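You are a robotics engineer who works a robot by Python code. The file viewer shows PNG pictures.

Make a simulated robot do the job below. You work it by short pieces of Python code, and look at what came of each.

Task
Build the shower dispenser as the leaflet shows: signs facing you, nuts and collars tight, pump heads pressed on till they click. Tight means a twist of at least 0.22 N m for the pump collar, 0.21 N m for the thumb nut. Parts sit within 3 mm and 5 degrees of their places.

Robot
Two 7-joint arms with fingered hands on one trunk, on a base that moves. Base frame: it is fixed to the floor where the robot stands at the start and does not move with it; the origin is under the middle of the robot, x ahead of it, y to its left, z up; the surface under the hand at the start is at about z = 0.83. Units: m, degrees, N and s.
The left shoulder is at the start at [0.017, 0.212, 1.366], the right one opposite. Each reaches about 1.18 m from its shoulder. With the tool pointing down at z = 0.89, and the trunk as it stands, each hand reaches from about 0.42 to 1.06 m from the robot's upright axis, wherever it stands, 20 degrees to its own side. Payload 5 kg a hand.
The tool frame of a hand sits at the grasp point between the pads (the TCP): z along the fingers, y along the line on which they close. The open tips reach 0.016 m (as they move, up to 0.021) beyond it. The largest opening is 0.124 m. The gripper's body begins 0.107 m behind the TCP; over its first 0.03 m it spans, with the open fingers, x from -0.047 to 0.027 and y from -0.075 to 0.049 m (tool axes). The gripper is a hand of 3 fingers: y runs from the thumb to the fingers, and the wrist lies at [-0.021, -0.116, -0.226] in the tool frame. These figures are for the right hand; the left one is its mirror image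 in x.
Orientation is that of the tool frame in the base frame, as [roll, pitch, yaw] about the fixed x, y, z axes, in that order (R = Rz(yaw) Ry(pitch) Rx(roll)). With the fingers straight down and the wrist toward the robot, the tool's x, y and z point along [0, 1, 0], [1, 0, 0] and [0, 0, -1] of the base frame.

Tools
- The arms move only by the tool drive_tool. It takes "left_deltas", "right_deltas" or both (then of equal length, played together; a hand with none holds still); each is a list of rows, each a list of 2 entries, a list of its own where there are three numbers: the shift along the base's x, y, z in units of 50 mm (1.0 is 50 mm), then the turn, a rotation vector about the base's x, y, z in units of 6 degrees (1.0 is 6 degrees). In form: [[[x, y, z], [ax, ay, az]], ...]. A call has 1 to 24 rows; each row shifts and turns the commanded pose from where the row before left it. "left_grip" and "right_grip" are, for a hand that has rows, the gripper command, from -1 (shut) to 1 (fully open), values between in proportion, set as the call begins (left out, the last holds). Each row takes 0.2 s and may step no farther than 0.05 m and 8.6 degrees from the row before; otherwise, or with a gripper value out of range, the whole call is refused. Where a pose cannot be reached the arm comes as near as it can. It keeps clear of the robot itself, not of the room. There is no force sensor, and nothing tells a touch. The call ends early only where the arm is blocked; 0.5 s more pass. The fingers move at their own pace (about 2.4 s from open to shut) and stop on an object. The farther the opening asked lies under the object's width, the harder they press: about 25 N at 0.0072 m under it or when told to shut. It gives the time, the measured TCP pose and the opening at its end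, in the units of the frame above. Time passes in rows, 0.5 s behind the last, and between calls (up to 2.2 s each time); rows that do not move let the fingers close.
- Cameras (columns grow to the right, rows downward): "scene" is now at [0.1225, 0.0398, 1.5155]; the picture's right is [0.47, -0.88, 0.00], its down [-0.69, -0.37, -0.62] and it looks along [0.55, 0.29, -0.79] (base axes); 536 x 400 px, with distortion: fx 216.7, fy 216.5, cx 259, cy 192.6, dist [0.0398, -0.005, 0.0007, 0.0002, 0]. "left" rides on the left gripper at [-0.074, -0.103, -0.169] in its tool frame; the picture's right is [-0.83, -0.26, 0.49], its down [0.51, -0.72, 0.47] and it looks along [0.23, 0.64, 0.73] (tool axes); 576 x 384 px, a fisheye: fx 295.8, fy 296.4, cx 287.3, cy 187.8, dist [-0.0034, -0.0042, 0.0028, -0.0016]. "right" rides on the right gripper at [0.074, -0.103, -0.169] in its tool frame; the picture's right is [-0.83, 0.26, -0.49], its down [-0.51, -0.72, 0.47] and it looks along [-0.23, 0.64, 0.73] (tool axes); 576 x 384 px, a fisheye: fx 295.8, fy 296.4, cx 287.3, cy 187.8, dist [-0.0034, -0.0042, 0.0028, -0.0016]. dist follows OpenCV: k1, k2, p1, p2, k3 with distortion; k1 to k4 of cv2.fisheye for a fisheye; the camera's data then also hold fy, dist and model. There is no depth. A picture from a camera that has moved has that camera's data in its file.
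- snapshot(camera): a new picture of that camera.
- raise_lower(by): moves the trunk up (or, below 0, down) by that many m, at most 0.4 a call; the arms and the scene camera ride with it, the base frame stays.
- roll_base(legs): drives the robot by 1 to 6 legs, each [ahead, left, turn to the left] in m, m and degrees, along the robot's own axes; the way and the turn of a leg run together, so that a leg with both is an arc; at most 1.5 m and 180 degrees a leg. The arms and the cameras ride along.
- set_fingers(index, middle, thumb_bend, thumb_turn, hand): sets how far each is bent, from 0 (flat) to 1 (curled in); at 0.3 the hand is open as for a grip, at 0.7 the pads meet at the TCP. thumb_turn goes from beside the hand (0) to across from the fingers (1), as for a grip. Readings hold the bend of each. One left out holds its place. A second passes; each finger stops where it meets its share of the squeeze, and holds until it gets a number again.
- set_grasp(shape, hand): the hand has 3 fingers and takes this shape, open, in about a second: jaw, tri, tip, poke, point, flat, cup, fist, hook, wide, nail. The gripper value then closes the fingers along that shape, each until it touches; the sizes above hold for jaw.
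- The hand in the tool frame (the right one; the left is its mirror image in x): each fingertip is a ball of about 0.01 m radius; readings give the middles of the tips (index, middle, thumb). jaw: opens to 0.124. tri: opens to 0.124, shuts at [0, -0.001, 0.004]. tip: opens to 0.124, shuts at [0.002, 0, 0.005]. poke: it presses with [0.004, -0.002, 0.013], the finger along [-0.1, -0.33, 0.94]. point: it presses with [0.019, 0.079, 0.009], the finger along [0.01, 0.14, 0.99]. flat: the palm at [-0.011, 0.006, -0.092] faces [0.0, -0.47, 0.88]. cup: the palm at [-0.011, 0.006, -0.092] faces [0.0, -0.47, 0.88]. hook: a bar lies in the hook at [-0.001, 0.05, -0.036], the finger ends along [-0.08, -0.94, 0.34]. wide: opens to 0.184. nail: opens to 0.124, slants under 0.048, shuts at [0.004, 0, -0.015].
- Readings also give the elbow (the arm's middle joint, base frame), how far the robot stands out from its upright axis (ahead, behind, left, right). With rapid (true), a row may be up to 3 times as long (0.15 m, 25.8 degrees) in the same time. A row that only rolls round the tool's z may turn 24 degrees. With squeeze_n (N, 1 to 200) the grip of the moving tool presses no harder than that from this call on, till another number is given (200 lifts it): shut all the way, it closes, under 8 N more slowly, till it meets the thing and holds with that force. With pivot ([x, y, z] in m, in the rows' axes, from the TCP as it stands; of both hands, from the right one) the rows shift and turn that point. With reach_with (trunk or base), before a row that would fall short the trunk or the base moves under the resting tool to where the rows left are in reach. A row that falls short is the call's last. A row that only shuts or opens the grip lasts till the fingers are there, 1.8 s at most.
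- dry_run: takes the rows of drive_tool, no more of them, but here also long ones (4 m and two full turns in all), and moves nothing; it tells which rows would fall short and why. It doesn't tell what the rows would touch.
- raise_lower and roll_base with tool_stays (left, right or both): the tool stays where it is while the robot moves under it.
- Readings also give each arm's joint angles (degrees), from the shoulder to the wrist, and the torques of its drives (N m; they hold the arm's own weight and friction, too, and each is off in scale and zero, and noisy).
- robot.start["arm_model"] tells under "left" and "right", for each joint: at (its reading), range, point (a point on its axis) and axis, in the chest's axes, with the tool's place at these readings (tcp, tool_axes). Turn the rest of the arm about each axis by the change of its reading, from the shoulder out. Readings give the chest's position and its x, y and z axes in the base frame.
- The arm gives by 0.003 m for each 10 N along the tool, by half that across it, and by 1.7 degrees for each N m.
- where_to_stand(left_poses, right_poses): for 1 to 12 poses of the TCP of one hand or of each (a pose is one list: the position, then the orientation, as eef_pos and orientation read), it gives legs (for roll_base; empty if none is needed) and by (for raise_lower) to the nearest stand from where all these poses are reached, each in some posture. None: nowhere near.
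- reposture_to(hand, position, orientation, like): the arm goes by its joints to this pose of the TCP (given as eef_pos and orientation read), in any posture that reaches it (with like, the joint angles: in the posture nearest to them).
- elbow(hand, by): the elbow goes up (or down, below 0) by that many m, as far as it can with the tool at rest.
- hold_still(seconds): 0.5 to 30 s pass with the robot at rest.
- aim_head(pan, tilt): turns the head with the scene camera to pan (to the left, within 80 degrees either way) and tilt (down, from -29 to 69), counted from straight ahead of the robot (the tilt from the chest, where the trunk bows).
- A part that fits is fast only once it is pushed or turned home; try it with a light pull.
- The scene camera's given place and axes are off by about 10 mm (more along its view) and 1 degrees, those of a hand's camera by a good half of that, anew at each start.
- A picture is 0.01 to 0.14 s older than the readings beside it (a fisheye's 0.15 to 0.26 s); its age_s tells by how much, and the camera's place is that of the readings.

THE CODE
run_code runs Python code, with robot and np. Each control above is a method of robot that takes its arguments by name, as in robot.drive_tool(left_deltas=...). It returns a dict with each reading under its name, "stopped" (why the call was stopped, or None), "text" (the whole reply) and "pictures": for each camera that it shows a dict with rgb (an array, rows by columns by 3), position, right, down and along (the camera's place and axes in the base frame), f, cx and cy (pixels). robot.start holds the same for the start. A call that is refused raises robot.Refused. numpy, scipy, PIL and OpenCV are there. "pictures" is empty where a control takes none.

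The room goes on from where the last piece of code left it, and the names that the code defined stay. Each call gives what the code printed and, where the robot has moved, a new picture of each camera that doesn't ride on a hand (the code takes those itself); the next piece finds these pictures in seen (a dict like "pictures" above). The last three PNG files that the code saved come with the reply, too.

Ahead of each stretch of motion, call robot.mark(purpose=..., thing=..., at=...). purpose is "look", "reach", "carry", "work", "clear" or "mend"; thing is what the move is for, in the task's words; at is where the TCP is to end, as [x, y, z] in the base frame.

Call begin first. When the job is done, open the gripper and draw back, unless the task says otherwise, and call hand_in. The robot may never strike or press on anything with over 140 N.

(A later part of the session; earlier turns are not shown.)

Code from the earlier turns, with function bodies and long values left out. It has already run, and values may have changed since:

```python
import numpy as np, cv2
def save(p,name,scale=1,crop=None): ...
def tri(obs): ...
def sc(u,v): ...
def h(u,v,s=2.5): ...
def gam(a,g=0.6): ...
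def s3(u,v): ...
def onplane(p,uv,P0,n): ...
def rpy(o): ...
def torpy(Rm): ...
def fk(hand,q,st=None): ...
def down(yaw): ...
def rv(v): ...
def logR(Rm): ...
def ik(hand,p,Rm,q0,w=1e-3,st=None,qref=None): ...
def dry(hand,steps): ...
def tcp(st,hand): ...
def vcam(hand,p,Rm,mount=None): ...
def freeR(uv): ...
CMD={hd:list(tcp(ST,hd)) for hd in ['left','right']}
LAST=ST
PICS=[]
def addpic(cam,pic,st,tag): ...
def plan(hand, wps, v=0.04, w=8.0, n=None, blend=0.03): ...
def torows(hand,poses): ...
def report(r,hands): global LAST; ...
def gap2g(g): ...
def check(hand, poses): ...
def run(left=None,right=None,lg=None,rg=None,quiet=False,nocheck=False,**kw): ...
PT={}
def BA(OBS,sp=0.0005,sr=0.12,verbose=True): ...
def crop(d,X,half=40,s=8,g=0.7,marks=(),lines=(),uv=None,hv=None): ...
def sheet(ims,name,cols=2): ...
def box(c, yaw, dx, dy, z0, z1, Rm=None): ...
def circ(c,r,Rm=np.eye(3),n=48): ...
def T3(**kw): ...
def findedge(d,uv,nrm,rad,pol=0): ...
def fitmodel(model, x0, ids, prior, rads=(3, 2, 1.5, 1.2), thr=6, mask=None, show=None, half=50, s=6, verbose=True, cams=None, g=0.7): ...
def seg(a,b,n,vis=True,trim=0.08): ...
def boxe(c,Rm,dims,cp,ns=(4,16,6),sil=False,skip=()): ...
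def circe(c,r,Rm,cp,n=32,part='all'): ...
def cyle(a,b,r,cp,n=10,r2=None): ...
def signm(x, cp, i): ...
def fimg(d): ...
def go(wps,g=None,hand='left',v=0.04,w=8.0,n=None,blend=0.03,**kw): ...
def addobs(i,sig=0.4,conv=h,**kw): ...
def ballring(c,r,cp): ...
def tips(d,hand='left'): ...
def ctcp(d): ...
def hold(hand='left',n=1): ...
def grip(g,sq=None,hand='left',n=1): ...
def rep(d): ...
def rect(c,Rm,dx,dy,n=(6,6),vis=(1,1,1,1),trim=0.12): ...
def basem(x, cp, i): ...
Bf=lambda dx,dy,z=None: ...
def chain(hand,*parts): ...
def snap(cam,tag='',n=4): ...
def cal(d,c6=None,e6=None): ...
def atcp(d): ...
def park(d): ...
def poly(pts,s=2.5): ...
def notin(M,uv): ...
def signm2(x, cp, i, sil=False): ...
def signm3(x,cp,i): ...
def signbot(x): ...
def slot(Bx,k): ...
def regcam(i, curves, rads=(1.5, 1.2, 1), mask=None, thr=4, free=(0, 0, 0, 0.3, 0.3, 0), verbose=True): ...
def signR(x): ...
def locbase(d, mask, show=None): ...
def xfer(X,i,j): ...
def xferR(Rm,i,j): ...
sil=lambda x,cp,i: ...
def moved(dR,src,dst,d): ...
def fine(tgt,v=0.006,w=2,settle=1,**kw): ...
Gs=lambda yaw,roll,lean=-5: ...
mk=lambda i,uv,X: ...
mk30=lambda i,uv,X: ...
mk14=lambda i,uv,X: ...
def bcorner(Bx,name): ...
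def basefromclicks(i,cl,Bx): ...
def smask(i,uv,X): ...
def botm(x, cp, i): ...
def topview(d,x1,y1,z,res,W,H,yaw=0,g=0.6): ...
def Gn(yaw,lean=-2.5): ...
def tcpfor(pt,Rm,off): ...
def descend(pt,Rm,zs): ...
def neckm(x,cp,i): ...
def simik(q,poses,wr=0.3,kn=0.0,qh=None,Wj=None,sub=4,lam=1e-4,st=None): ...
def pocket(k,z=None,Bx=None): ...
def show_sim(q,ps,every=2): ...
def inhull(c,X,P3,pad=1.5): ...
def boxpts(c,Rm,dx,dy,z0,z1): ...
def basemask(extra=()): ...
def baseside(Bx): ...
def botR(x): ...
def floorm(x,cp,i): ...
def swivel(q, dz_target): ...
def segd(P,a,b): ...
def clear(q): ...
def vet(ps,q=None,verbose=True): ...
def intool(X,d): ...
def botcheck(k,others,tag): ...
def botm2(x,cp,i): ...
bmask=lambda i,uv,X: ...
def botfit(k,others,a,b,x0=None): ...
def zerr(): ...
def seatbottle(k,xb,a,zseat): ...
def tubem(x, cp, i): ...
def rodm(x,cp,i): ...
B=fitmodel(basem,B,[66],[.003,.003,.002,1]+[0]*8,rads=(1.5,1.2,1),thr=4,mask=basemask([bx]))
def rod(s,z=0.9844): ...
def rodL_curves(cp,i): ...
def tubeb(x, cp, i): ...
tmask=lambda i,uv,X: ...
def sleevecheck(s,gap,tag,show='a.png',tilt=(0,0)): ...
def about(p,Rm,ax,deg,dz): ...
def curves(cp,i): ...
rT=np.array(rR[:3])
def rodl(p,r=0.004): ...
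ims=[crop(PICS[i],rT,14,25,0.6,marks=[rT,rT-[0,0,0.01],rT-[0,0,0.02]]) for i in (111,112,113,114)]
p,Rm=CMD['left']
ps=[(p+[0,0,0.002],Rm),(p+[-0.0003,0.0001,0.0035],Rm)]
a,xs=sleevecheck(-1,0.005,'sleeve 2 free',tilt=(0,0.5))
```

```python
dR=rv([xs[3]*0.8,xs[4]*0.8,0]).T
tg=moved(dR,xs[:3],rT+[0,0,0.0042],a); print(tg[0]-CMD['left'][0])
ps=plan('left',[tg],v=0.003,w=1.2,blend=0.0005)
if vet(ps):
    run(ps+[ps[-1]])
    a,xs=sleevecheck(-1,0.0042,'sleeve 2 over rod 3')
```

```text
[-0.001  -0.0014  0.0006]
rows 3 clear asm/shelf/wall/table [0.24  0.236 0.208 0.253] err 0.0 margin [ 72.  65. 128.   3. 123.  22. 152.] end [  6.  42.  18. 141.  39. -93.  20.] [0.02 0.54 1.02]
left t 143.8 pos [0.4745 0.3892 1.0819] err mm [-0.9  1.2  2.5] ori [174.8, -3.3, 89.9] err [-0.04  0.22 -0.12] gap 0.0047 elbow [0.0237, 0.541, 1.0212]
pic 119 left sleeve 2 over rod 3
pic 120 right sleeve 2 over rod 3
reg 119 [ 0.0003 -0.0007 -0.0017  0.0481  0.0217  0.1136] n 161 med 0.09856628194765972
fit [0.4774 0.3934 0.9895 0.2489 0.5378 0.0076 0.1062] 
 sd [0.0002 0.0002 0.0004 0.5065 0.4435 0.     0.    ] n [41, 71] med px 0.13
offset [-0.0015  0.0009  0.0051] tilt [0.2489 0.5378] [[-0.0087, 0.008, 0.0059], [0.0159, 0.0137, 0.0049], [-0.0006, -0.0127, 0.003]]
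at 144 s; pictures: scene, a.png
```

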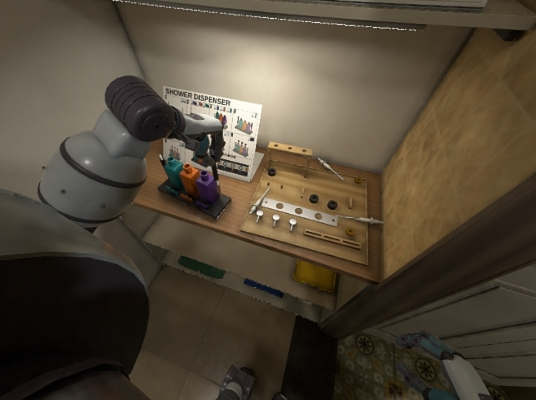

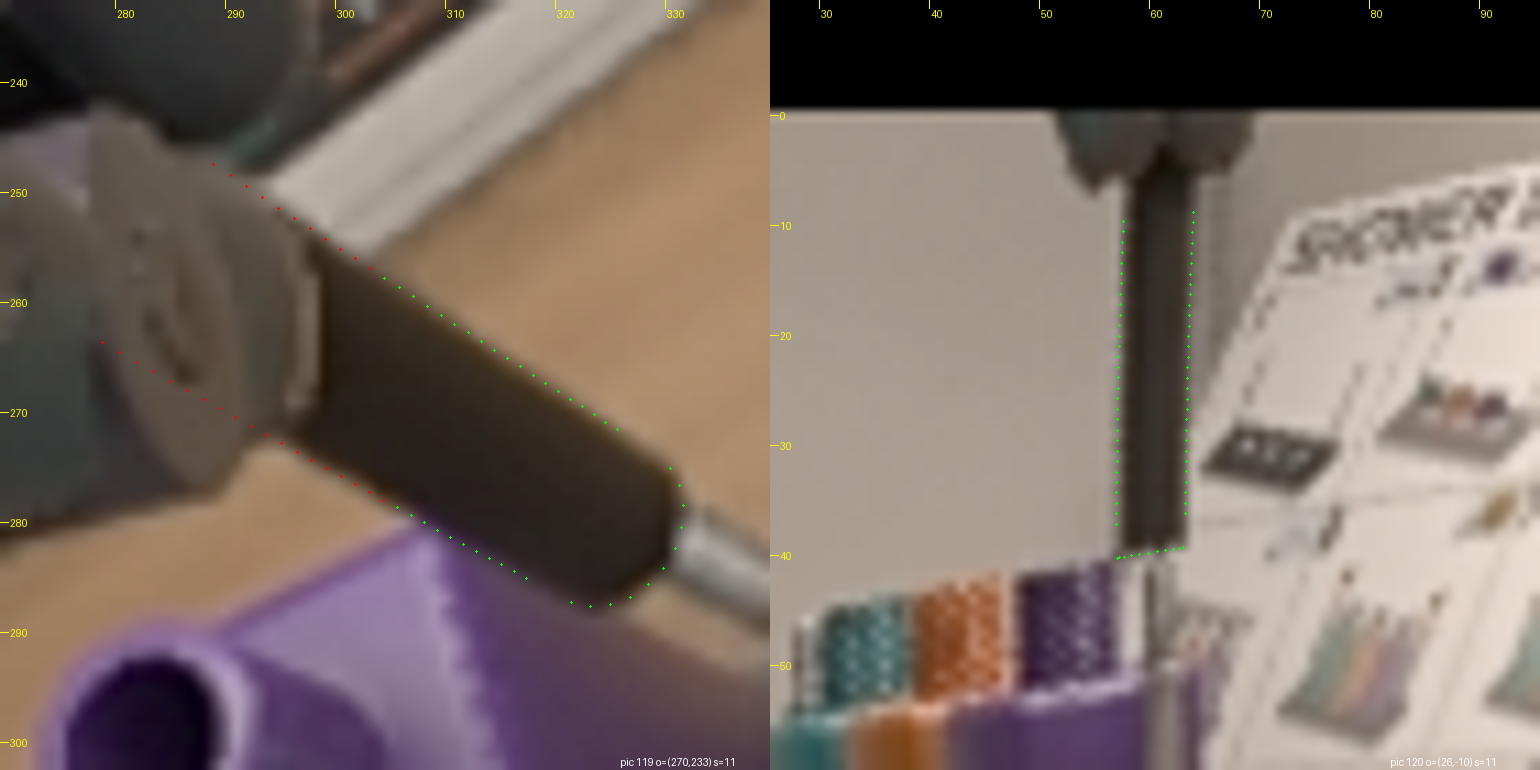

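```python
p,Rm=CMD['left']
ps=[(p+[0,-0.0002,-0.0012],Rm),(p+[0,-0.0004,-0.0025],Rm)]
run(ps+[ps[-1]])
a,xs=sleevecheck(-1,0.003,'sleeve 2 over rod 4')
```

```text
left t 144.5 pos [0.4758 0.3868 1.0792] err mm [ 0.4 -0.8  2.3] ori [174.7, -3.3, 89.9] err [-0.04  0.12 -0.13] gap 0.0044 elbow [0.0254, 0.5432, 1.015]
pic 121 left sleeve 2 over rod 4
pic 122 right sleeve 2 over rod 4
reg 121 [-0.0002 -0.0003 -0.0015 -0.0248  0.0547  0.1524] n 164 med 0.11786004348251176
fit [ 0.4805  0.3933  0.9877  0.6869 -1.0604  0.0076  0.1062] 
 sd [0.0003 0.0002 0.0003 0.6232 0.4556 0.     0.    ] n [37, 71] med px 0.1
offset [0.0016 0.0008 0.0033] tilt [ 0.6869 -1.0604] [[-0.0087, 0.008, 0.0059], [0.0161, 0.0132, 0.0052], [-0.0012, -0.013, 0.0028]]
at 145 s; pictures: scene, a.png
```

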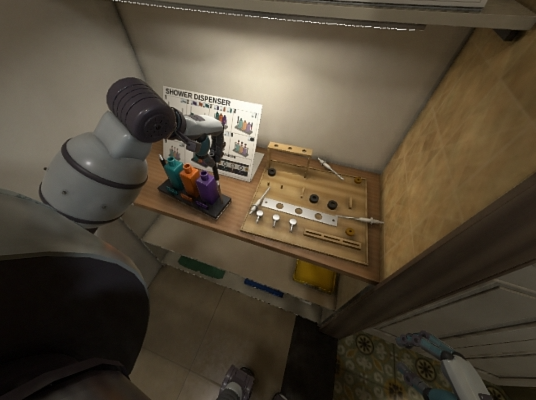

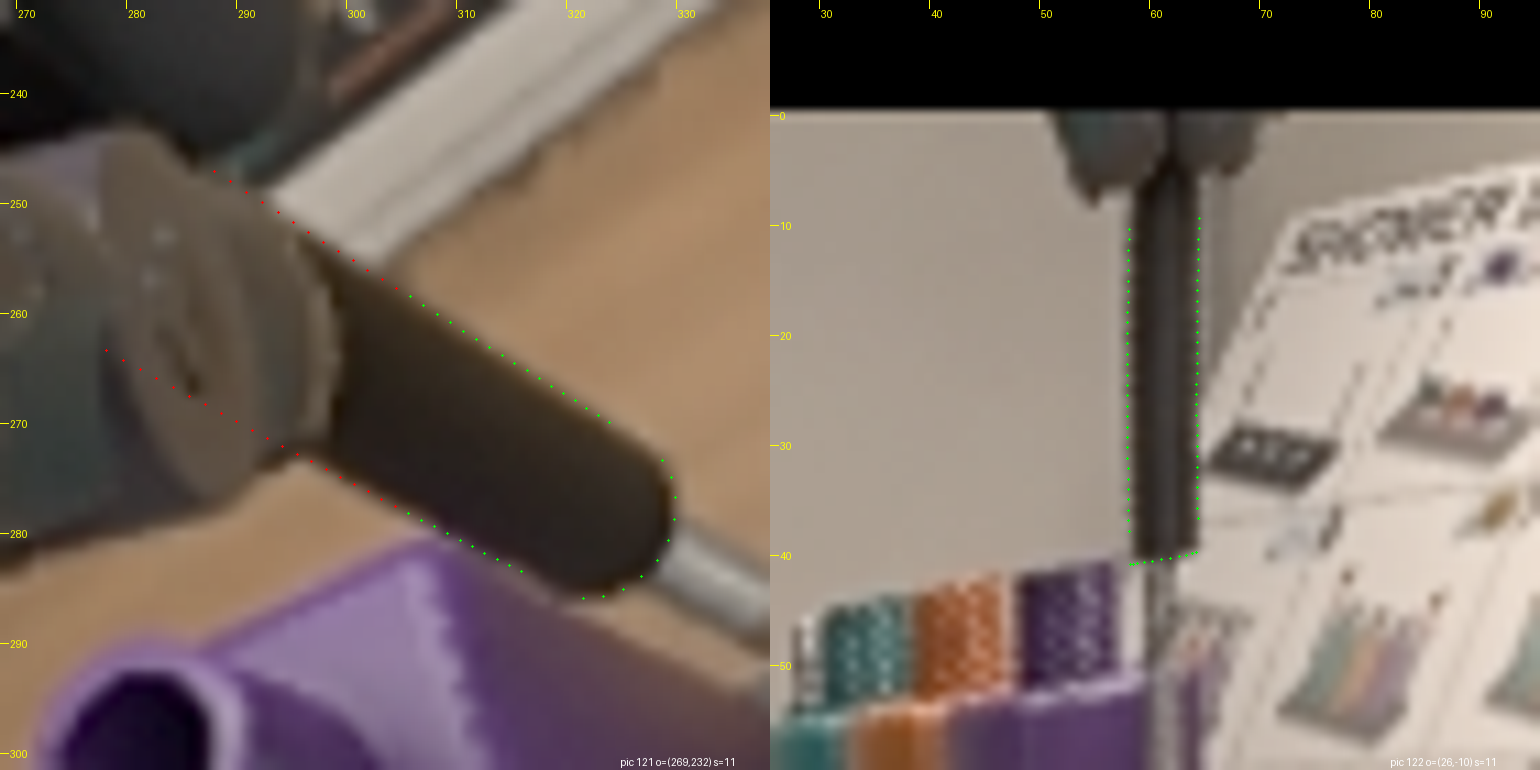

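```python
p,Rm=CMD['left']
d=np.array([-0.0014,-0.0008,0])
ps=[(p+[0,0,0.002],Rm),(p+d+[0,0,0.004],Rm),(p+d+[0,0,0.0025],Rm),(p+d+[0,0,0.0008],Rm)]
run(ps+[ps[-1]])
a,xs=sleevecheck(-1,0.004,'sleeve 2 over rod 5')
```

```text
left t 145.6 pos [0.4741 0.3847 1.0801] err mm [ 0.1 -2.1  2.4] ori [174.8, -3.3, 89.9] err [-0.04  0.22 -0.12] gap 0.0047 elbow [0.0254, 0.5432, 1.015]
pic 123 left sleeve 2 over rod 5
pic 124 right sleeve 2 over rod 5
reg 123 [ 0.0004  0.0003 -0.0015  0.0443 -0.0528  0.1194] n 158 med 0.15129605037438018
fit [ 0.4776  0.3928  0.9887  0.9397 -0.239   0.0076  0.1062] 
 sd [0.0003 0.0002 0.0004 0.5277 0.4515 0.     0.    ] n [40, 71] med px 0.13
offset [-0.0013  0.0003  0.0043] tilt [ 0.9397 -0.239 ] [[-0.0087, 0.008, 0.0059], [0.0161, 0.0132, 0.0052], [-0.0012, -0.013, 0.0028]]
at 146 s; pictures: scene, a.png
```

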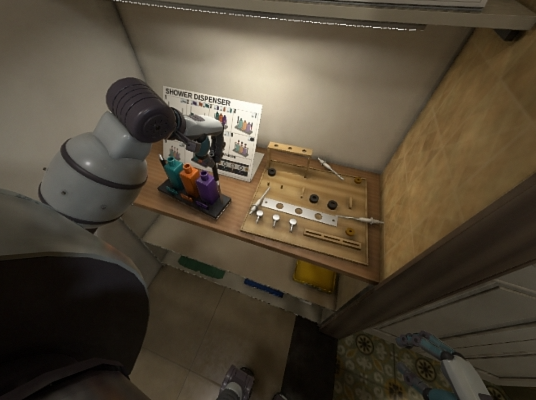

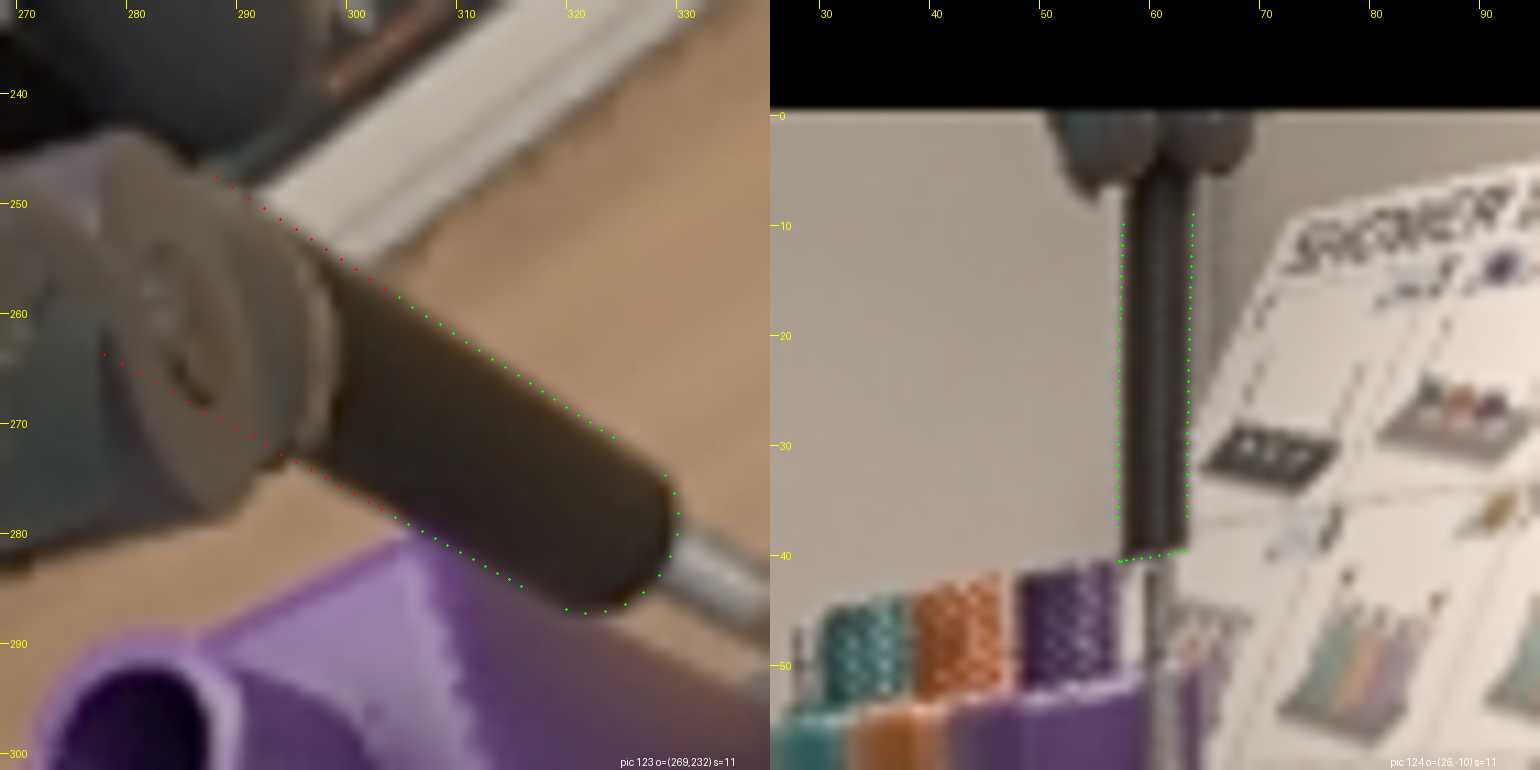

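```python
p,Rm=CMD['left']
ps=[(p+[0.0006,-0.0001,-0.0008],Rm),(p+[0.0007,-0.0001,-0.002],Rm),(p+[0.0007,-0.0001,-0.0032],Rm)]
run(ps+[ps[-1]])
a,xs=sleevecheck(-1,0.002,'sleeve 2 over rod 6')
```

```text
left t 146.5 pos [0.4746 0.3845 1.0763] err mm [-0.1 -2.2  1.8] ori [174.8, -3.3, 89.9] err [-0.04  0.22 -0.12] gap 0.0047 elbow [0.0234, 0.5412, 1.0178]
pic 125 left sleeve 2 over rod 6
pic 126 right sleeve 2 over rod 6
reg 125 [ 0.0001 -0.0001 -0.0014  0.085   0.0478  0.1039] n 155 med 0.14638201419070654
fit [ 0.4782  0.3917  0.9854  0.7826 -0.2153  0.0076  0.1062] 
 sd [0.0002 0.0002 0.0003 0.5127 0.4245 0.     0.    ] n [40, 71] med px 0.09
offset [-0.0007 -0.0008  0.001 ] tilt [ 0.7826 -0.2153] [[-0.0087, 0.008, 0.0059], [0.0161, 0.0132, 0.0052], [-0.0012, -0.013, 0.0028]]
at 147 s; pictures: scene, a.png
```

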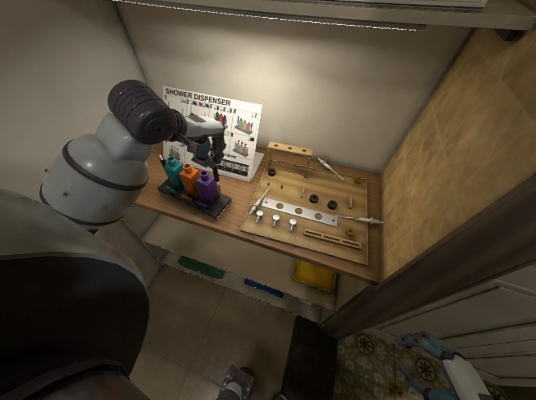

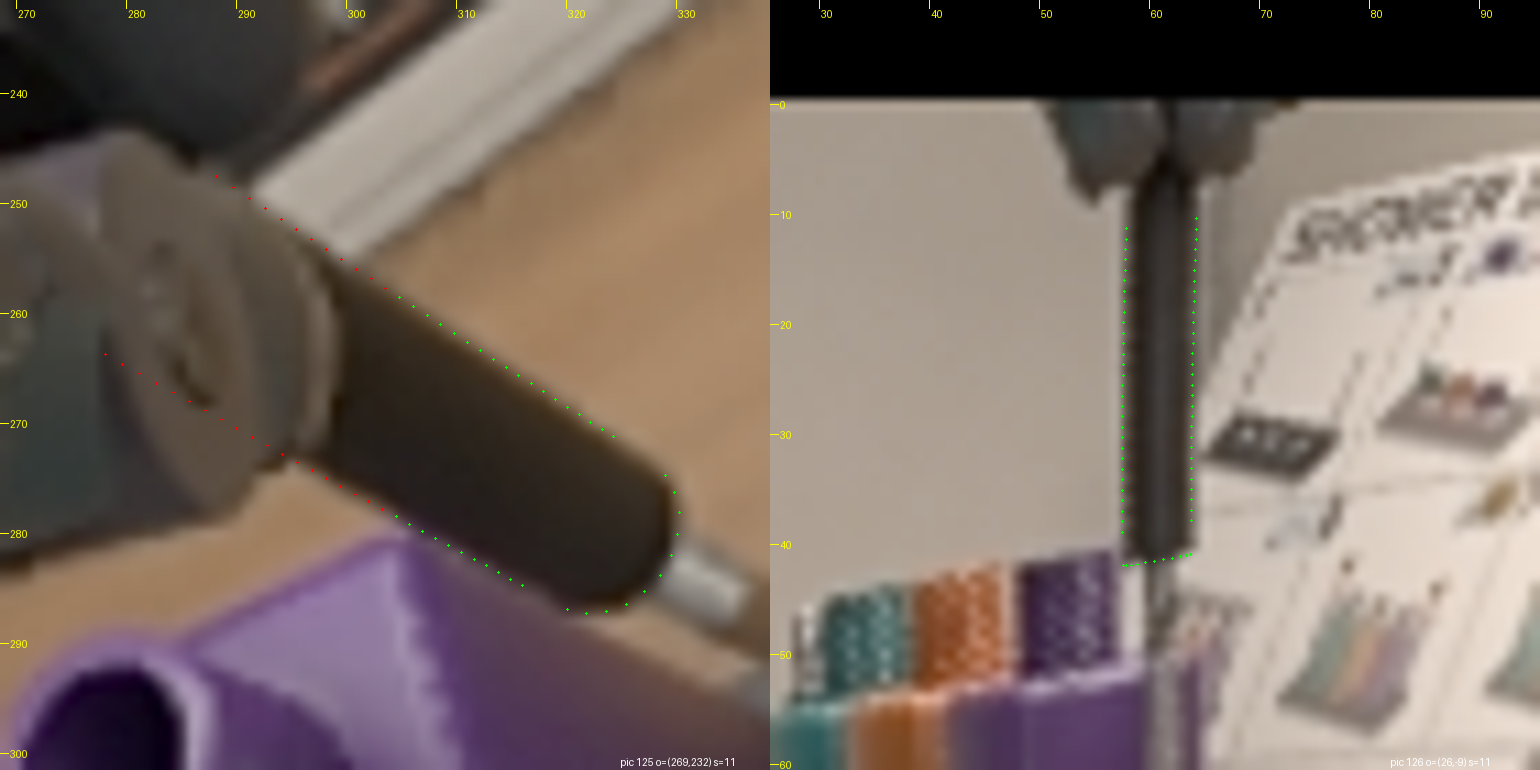

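```python
robot.mark(purpose='carry',thing='sleeve 2',at=list(CMD['left'][0]-[0,0,0.127]))
p,Rm=CMD['left']
ps=plan('left',[(p+[0.0004,0.0006,-0.003],Rm),(p+[0.0004,0.0007,-0.010],Rm)],v=0.0035,blend=0.0005)
run(ps)
if zerr()<0.0035:
    a,xs=sleevecheck(-1,-0.009,'sleeve 2 in')
    if abs(xs[2]-rT[2]+0.009)<0.002:
        p,Rm=CMD['left']; print(intool(xs[:3]+[0,0,0.09],a))
```

```text
left t 147.8 pos [0.4758 0.3873 1.0659] err mm [ 0.7 -0.1  1.4] ori [174.8, -3.3, 89.9] err [-0.04  0.22 -0.12] gap 0.0046 elbow [0.0167, 0.5383, 1.0166]
pic 127 left sleeve 2 in
pic 128 right sleeve 2 in
reg 127 [-0.0001 -0.0001 -0.002  -0.0113 -0.0573  0.1389] n 148 med 0.12327394662587375
fit [ 0.4783  0.3923  0.9739 -0.3914  0.0058  0.0076  0.1062] 
 sd [0.0002 0.0002 0.0003 0.475  0.4166 0.     0.    ] n [42, 71] med px 0.06
offset [-0.0006 -0.0001 -0.0104] tilt [-0.3914  0.0058] [[-0.0087, 0.008, 0.0059], [0.0155, 0.0139, 0.0052], [-0.0012, -0.013, 0.0028]]
[0.0049 0.0021 0.0008]
at 148 s; pictures: scene, a.png
```

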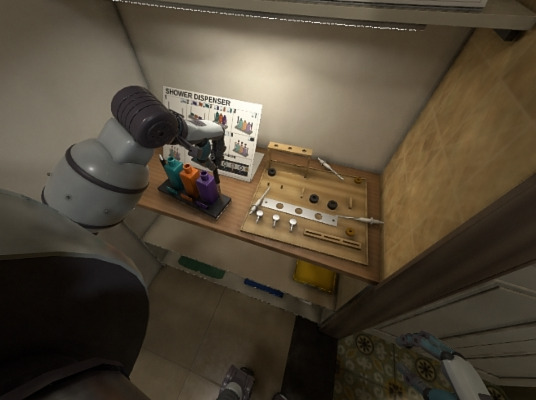

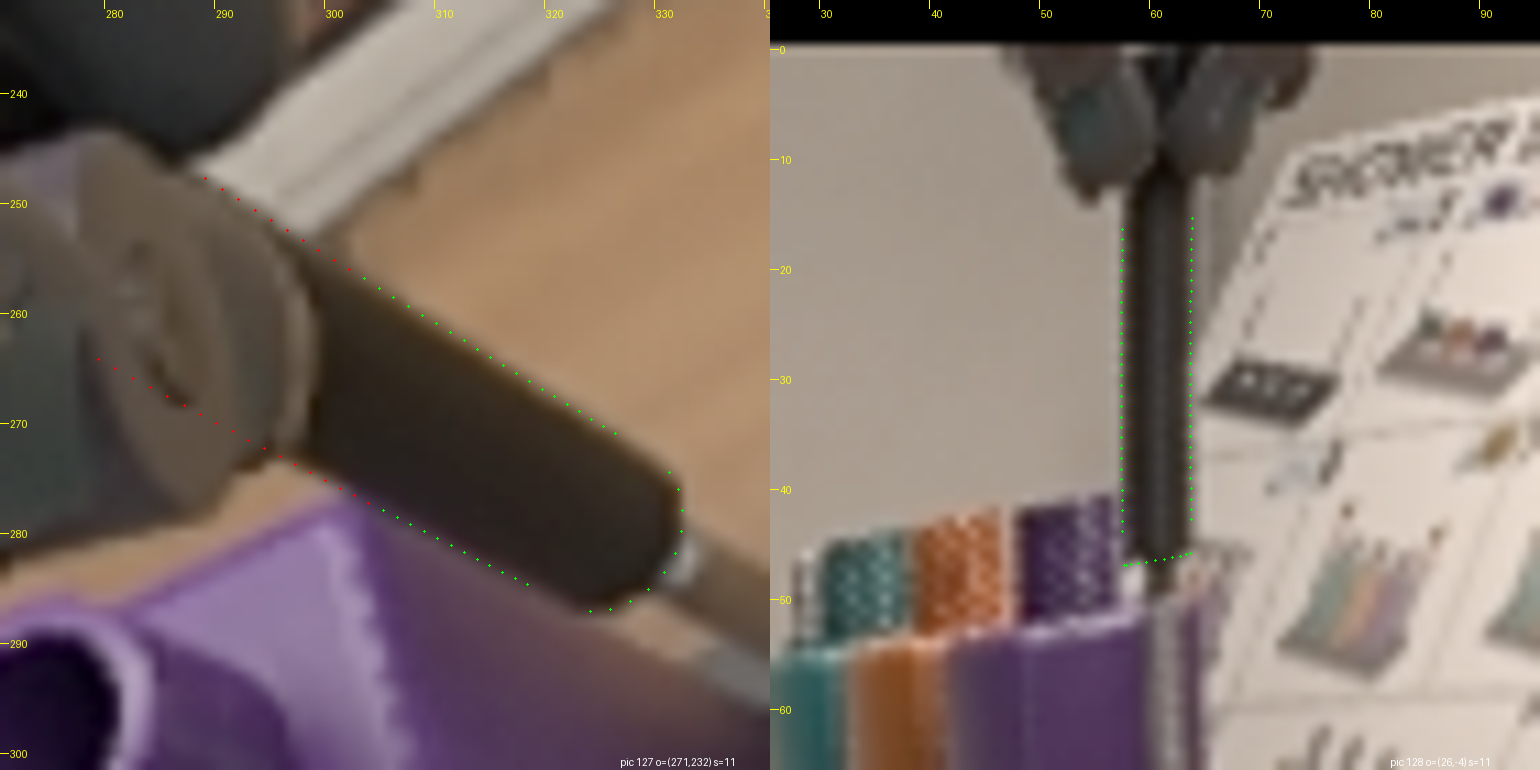

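```python
p,Rm=CMD['left']
dz=xs[2]-B[2]-0.001; print(dz)
ps=plan('left',[(p+[0.0004,0.0,-dz],Rm)],v=0.018,blend=0.008)
if vet(ps):
    run(ps)
    print(zerr(),LAST['left_fingertips'])
    a=snap('left','sleeve 2 down'); b=park(snap('right','sleeve 2 down'))
    save(a,'a.png',2.5); sheet([crop(b,rT-[0,0,0.06],45,9,0.6,marks=[np.r_[rT[:2],B[2]]])],'b.png')
```

```text
0.11547479414351125
rows 8 clear asm/shelf/wall/table [0.143 0.244 0.214 0.216] err 0.0 margin [ 61.  58. 130.   4. 127.  25. 153.] end [ -5.  35.  14. 135.  28. -77.  14.] [-0.05  0.49  0.98]
left t 149.9 pos [0.4754 0.3877 0.9505] err mm [-0.1  0.3  1.5] ori [174.8, -3.3, 89.9] err [-0.04  0.22 -0.12] gap 0.0049 elbow [-0.0541, 0.495, 0.9841]
0.0014956422438022754 [[-0.0087, 0.008, 0.0059], [0.0155, 0.0139, 0.0052], [-0.0012, -0.013, 0.0028]]
pic 129 left sleeve 2 down
pic 130 right sleeve 2 down
at 150 s; pictures: scene, a.png, b.png
```

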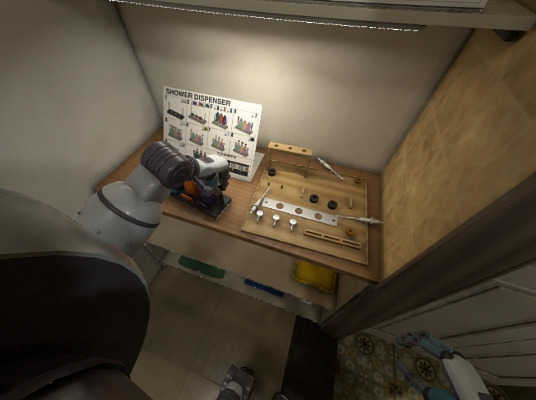

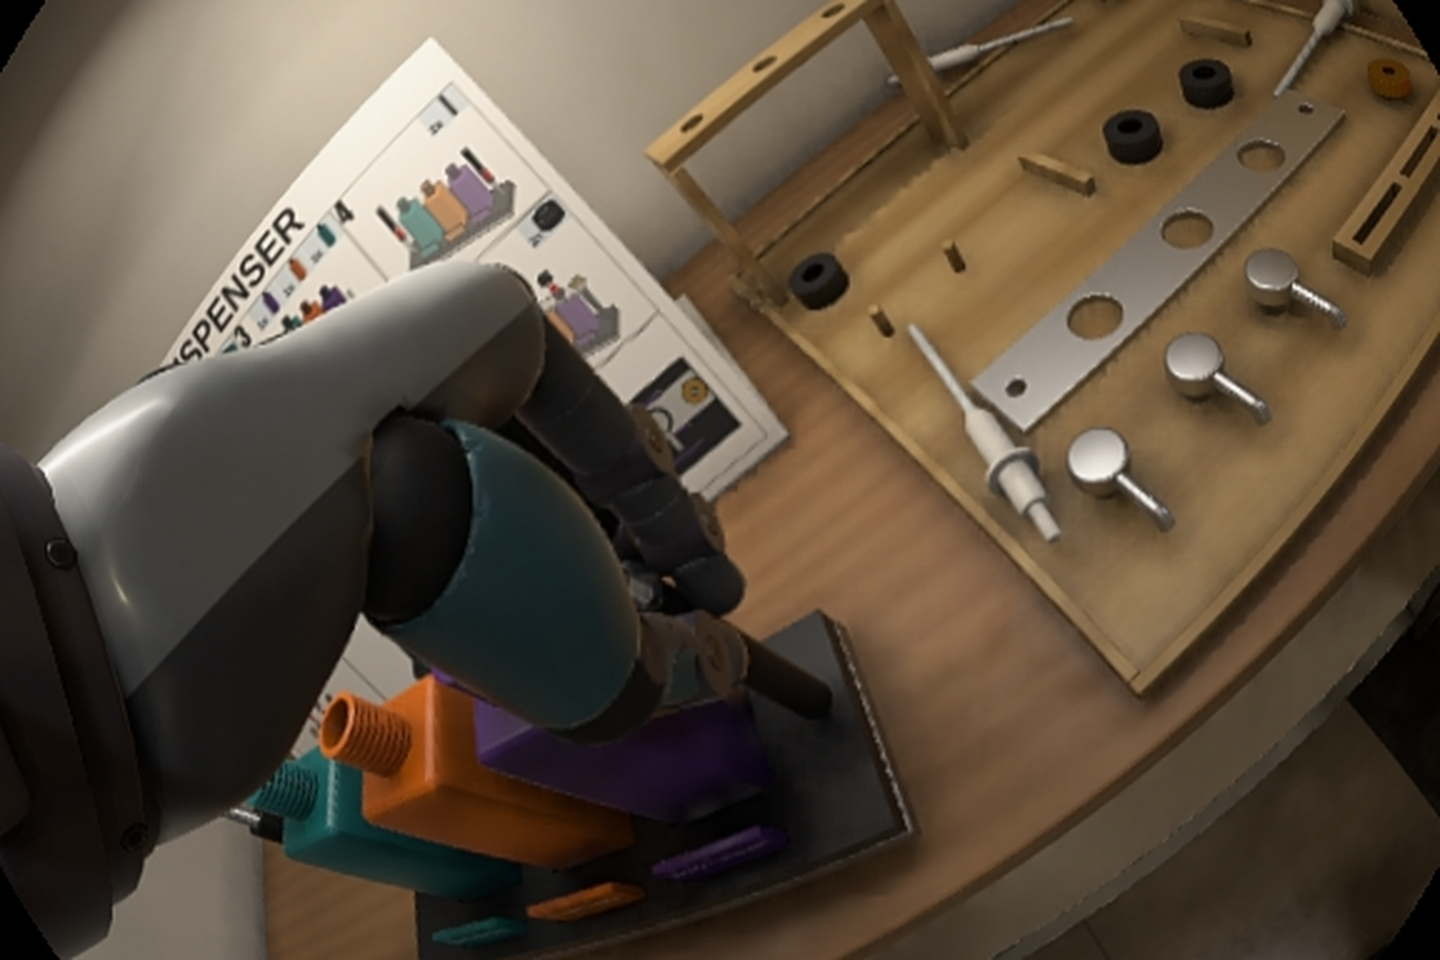

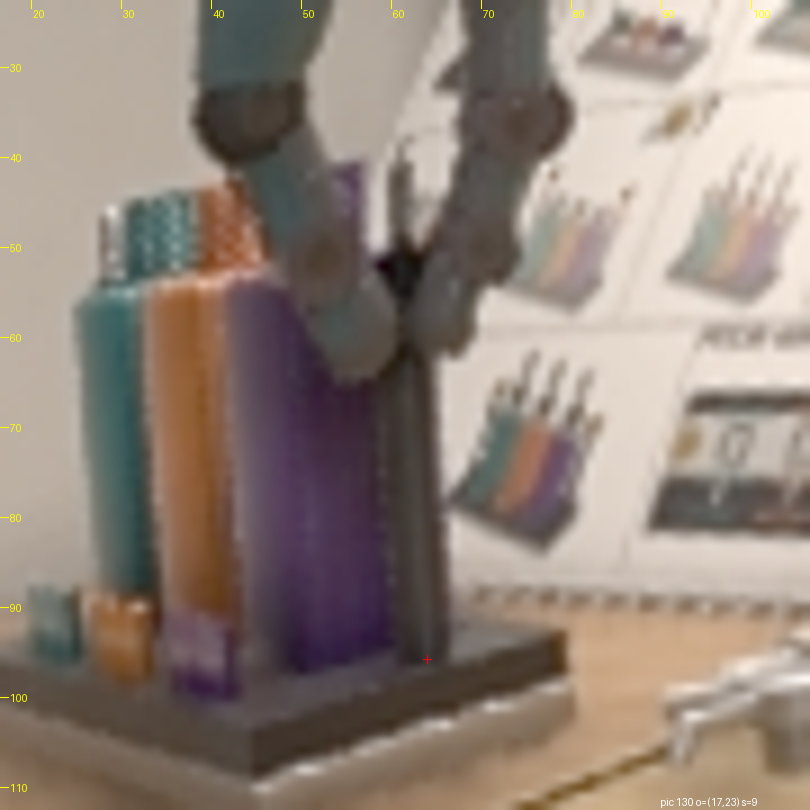

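```python
def platem(x,cp,i):
    # cx,cy,cz(top), rx,ry,yaw, width, length, pitch, rbig, rodpitch, rsmall
    Rm=rv([x[3],x[4],0])@rv([0,0,x[5]]); c=np.array(x[:3]); cl=Rm.T@(cp-c)
    # far (silhouette top) edges only
    L=rect(c,Rm,x[6],x[7],n=(6,40),vis=(cl[0]>-x[6]/2-0.0 or PLALL,cl[0]<x[6]/2 or PLALL,cl[1]>-x[7]/2 or PLALL,cl[1]<x[7]/2 or PLALL),trim=0.04)
    for k in (-1,0,1): L.append(circe(c+Rm@[0,k*x[8],0],x[9],Rm,cp,28,'near'if not PLALL else 'all'))
    for k in (-1,1): L.append(circe(c+Rm@[0,k*x[10],0],x[11],Rm,cp,12,'near' if not PLALL else 'all'))
    return L
PLALL=True
hl,hr=PT['holeL'],PT['holeR']; yaw=np.degrees(np.arctan2(-(hl-hr)[0],(hl-hr)[1])); print(yaw,np.linalg.norm(hl-hr),PT['h2'])
xp=np.r_[PT['h2'],0,0,yaw,0.038,0.28,0.072,0.0135,0.1252,0.005]
inim=lambda uv:(uv[:,0]>3)&(uv[:,0]<572)&(uv[:,1]>3)&(uv[:,1]<380)
xp=fitmodel(platem,xp,[103,109,129],[.003,.003,.002,0,0,1,.003,.006,.001,.001,.001,.001],rads=(4,3,2,1.2),mask=lambda i,uv,X:inim(uv),show='a.png',half=(130,100),s=3)
```

```text
9.80637344888828 0.2496404463332382 [0.591  0.1339 0.8432]
fit [0.5914 0.1338 0.8425 0.     0.     9.8307 0.0415 0.2763 0.072  0.0141 0.1251 0.0047] 
 sd [0.     0.0001 0.0001 0.     0.     0.0305 0.0001 0.0003 0.0001 0.     0.0002 0.0001] n [189, 197, 194] med px 0.29
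at 150 s; pictures: a.png
```

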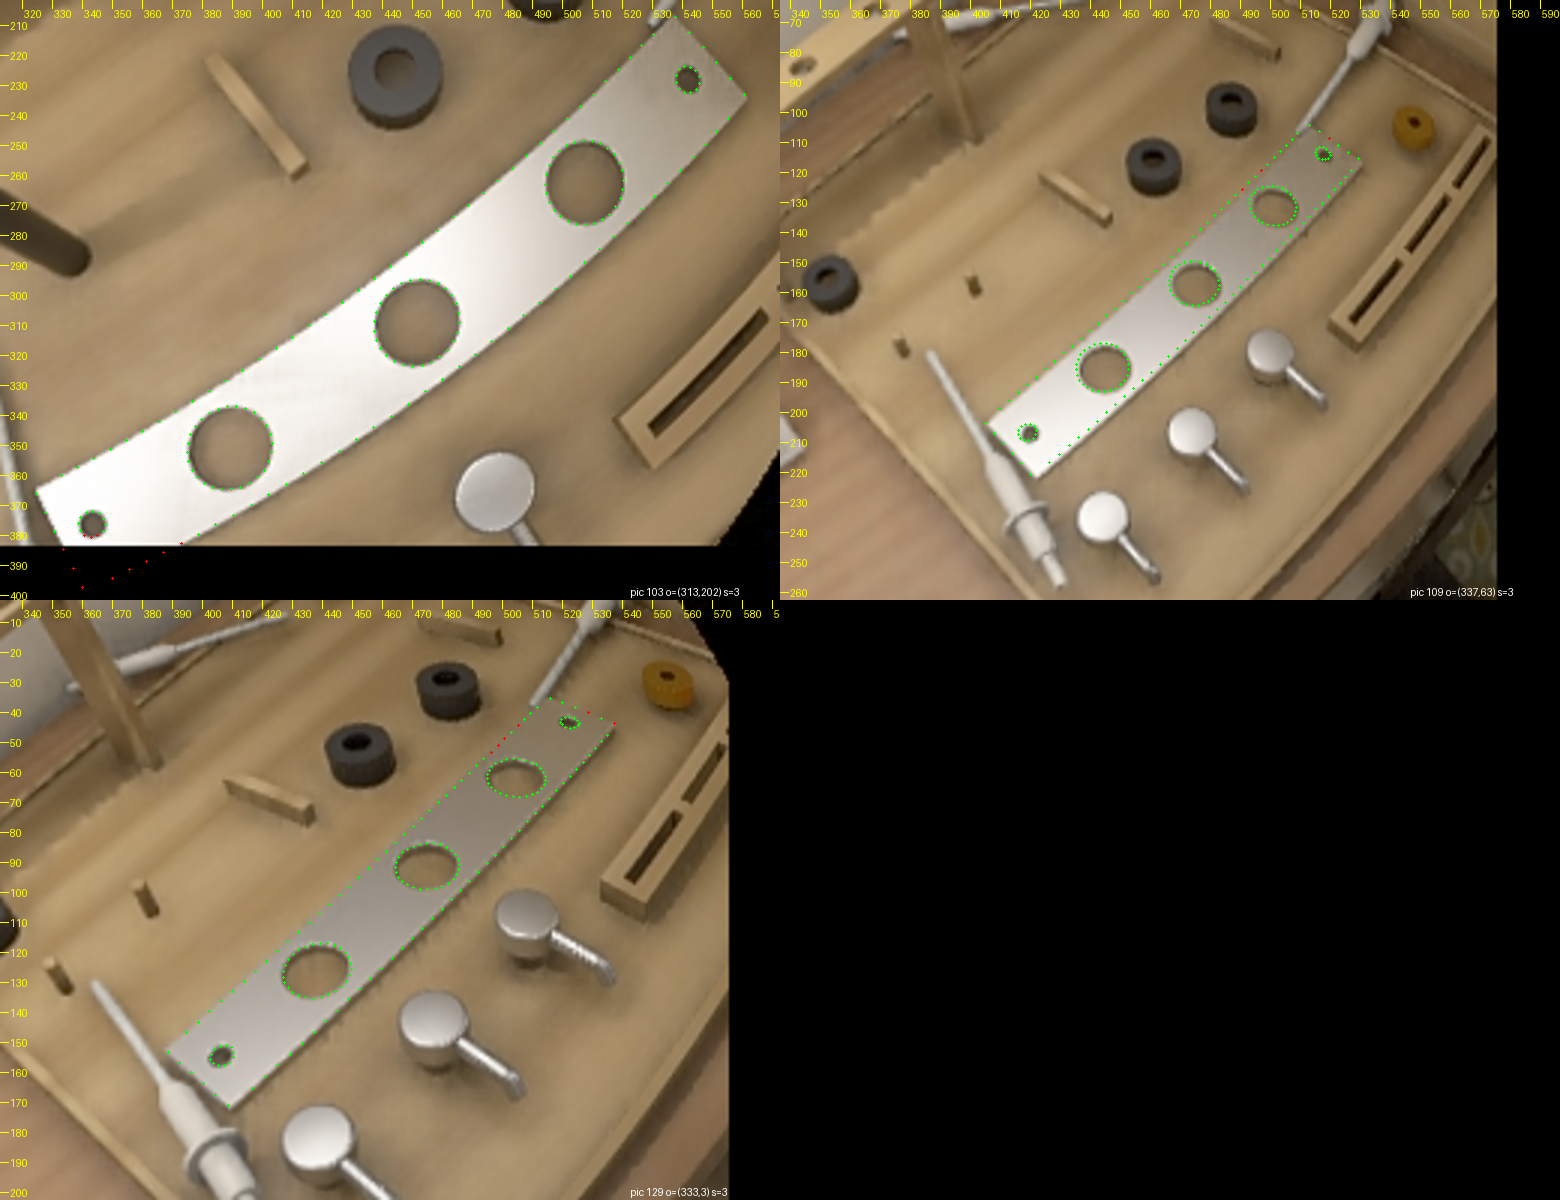

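```python
p,Rm=CMD['left']
Rp=down(90+xp[5])
hov=np.r_[xp[:2],0.925]+Rp@[0.002,0,0]
ps=chain('left',([(p+[0,0,0.085],Rm),(p+[0.04,-0.09,0.075],None),(hov+[0,0.01,0.02],Rp),(hov,Rp)],dict(v=0.035,w=6,blend=0.02)))
print(vet(ps)); print(np.array([q[0] for q in ps]))
robot.mark(purpose='clear',thing='sleeve 2',at=list(ps[2][0]))
run(hold('left',2)+[(p+[0,0,0.004],Rm)]+ps,lg=gap2g(0.024))
robot.mark(purpose='reach',thing='plate',at=list(np.r_[xp[:2],0.84]))
r=robot.set_grasp(shape='nail',hand='left'); LAST=r
print(r['left_fingertips'],r['left_finger_gap'],r['left_eef_pos'],r['left_bend'])
a=snap('left','over plate'); b=park(snap('right','over plate'))
save(a,'a.png',2.5); save(b,'b.png',2.5)
```

```text
rows 13 clear asm/shelf/wall/table [0.14  0.212 0.226 0.112] err 0.0 margin [ 62.  41. 124.   5. 130.  17. 136.] end [ 23.  18. -23. 122.   1. -96.  36.] [0.15 0.35 0.93]
True
[[0.4755 0.3874 0.9622]
 [0.4755 0.3874 0.9949]
 [0.4766 0.3851 1.0255]
 [0.4867 0.3622 1.0312]
 [0.5002 0.3319 1.0278]
 [0.5137 0.3018 1.0235]
 [0.5273 0.2738 1.0117]
 [0.5408 0.2466 0.9975]
 [0.5544 0.2193 0.9833]
 [0.568  0.1921 0.9691]
 [0.5816 0.1648 0.9549]
 [0.5906 0.1421 0.9362]
 [0.5911 0.1358 0.925 ]]
left t 154.5 pos [0.5901 0.1338 0.9263] err mm [-1.  -2.   1.3] ori [-180.0, 0.0, 100.0] err [-0.    0.    0.17] gap 0.0251 elbow [0.1531, 0.3462, 0.9241]
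[[-0.0014, 0.0705, 0.0028], [0.0137, -0.0043, -0.0547], [-0.0019, -0.0709, 0.0031]] 0.1192 [0.5902, 0.1339, 0.9262] [0.31, 0.92, 0.33, 0.97]
pic 131 left over plate
pic 132 right over plate
at 155 s; pictures: scene, a.png, b.png
```

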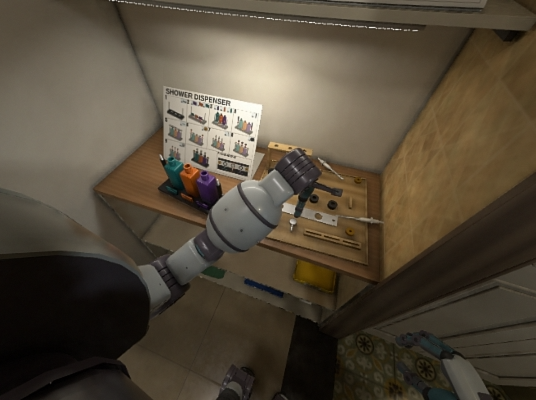

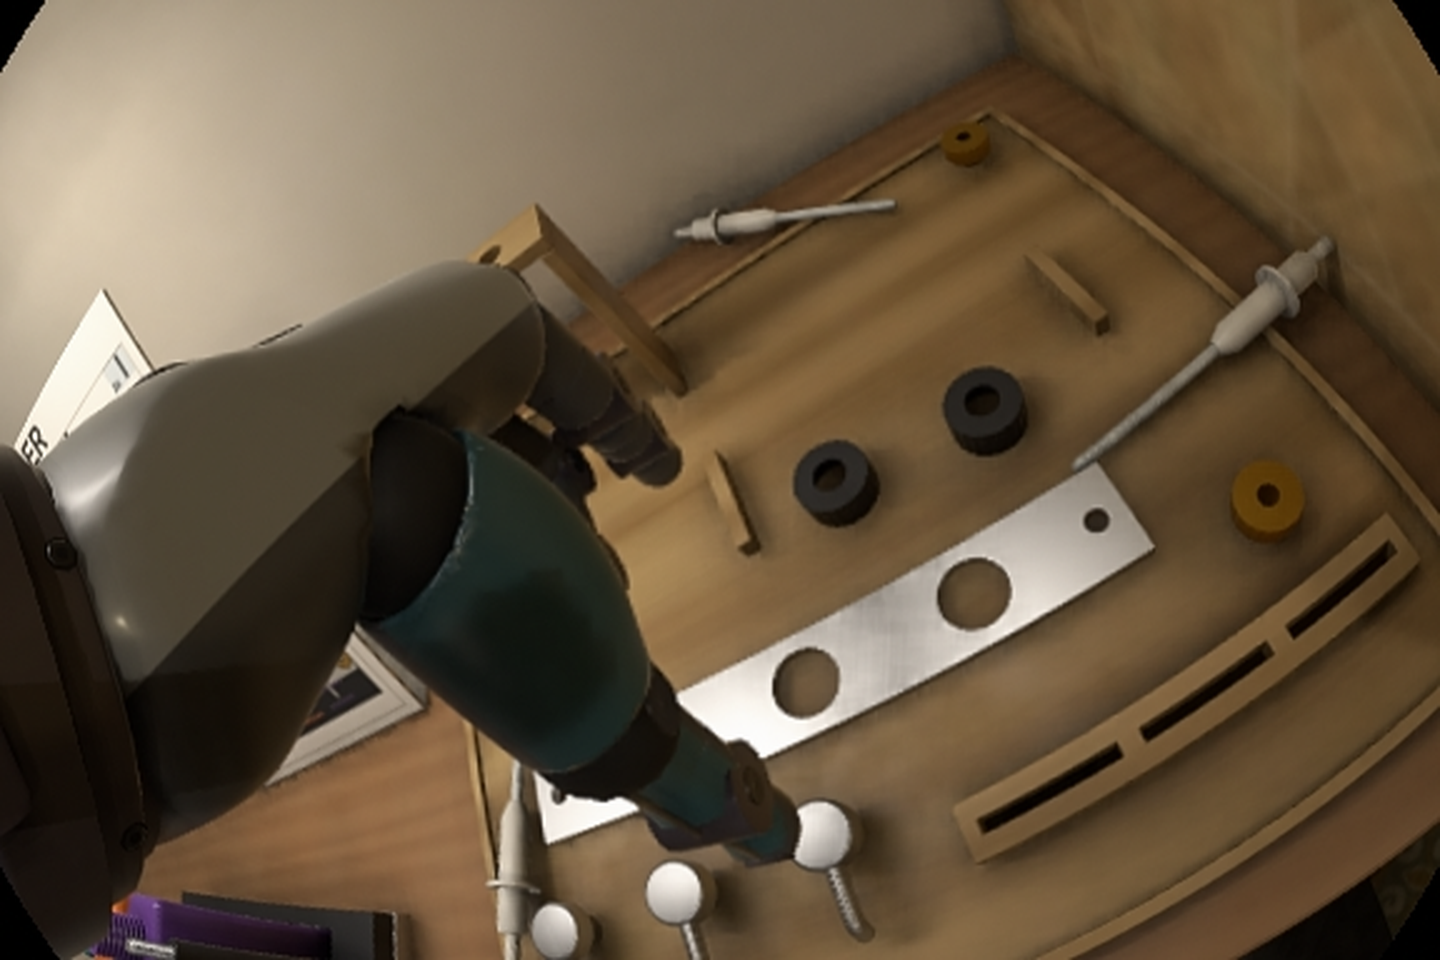

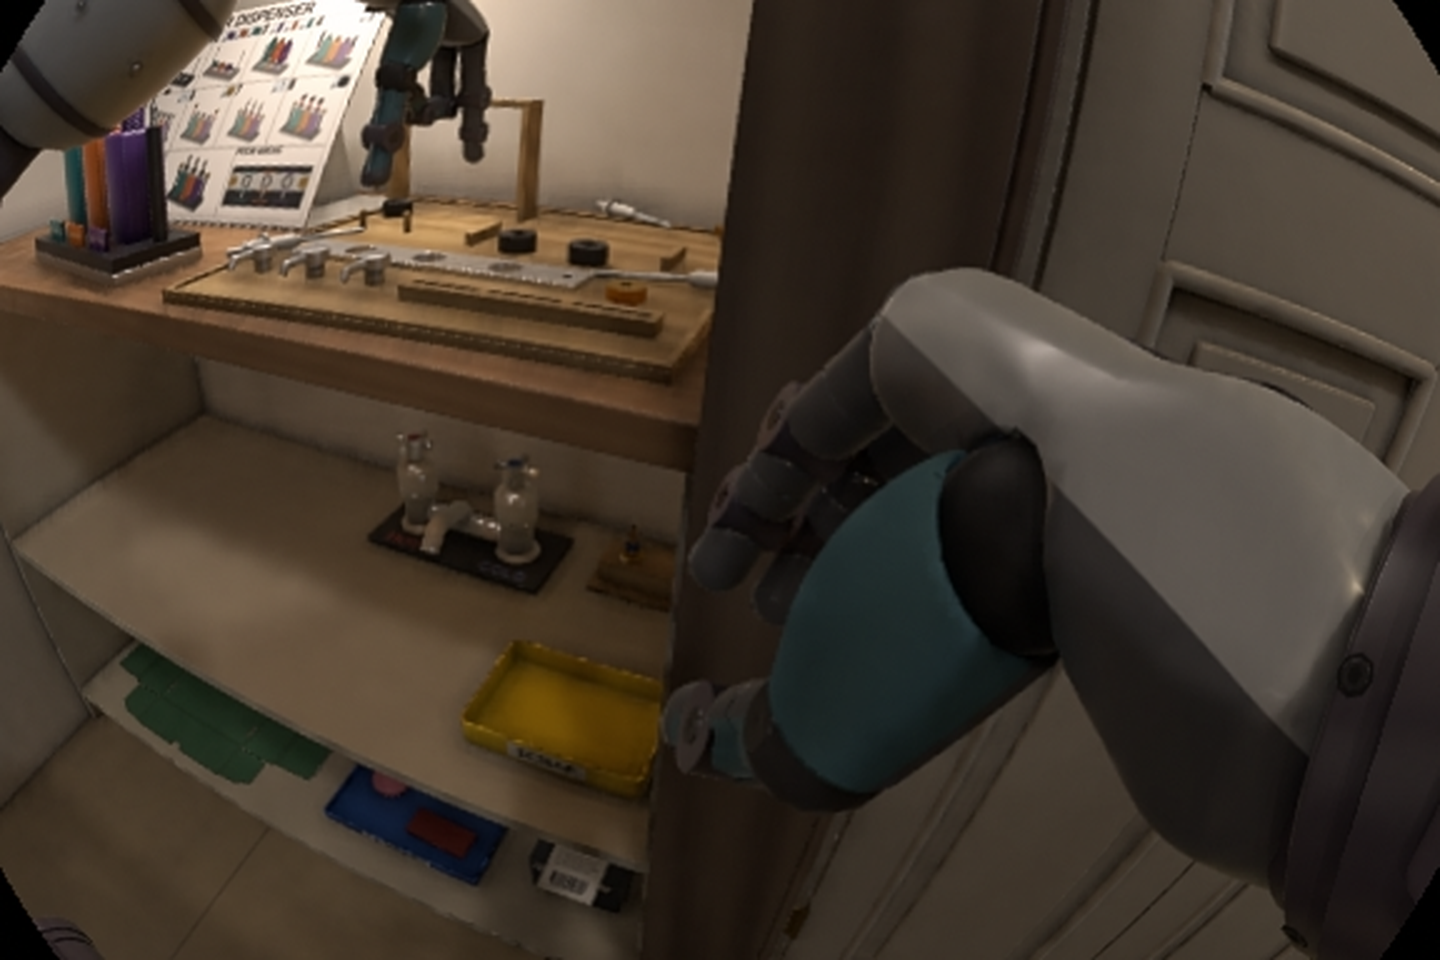

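```python
p,Rm=CMD['left']
go([(np.r_[p[:2],0.885],Rm)],g=0.048,v=0.005,blend=0.002)
print(LAST['left_fingertips'],LAST['left_bend'])
a=snap('left','over plate 2'); b=park(snap('right','over plate 2'))
save(a,'a.png',2.5)
p,Rm=CMD['left']
tips=[p+Rm@np.array(t) for t in LAST['left_fingertips']]
sheet([crop(b,p-[0,0,0.01],50,12,0.6,marks=tips+[p])],'b.png')
```

```text
left t 157.7 pos [0.5918 0.1356 0.8853] err mm [ 0.7 -0.2  0.3] ori [179.9, 0.1, 99.9] err [-0.08 -0.12  0.07] gap 0.0359 elbow [0.1318, 0.3489, 0.9176]
[[-0.0042, 0.0284, -0.0131], [0.0128, -0.0037, -0.0606], [-0.0028, -0.028, -0.0157]] [0.7, 0.95, 0.49, 1.0]
pic 133 left over plate 2
pic 134 right over plate 2
at 158 s; pictures: scene, a.png, b.png
```

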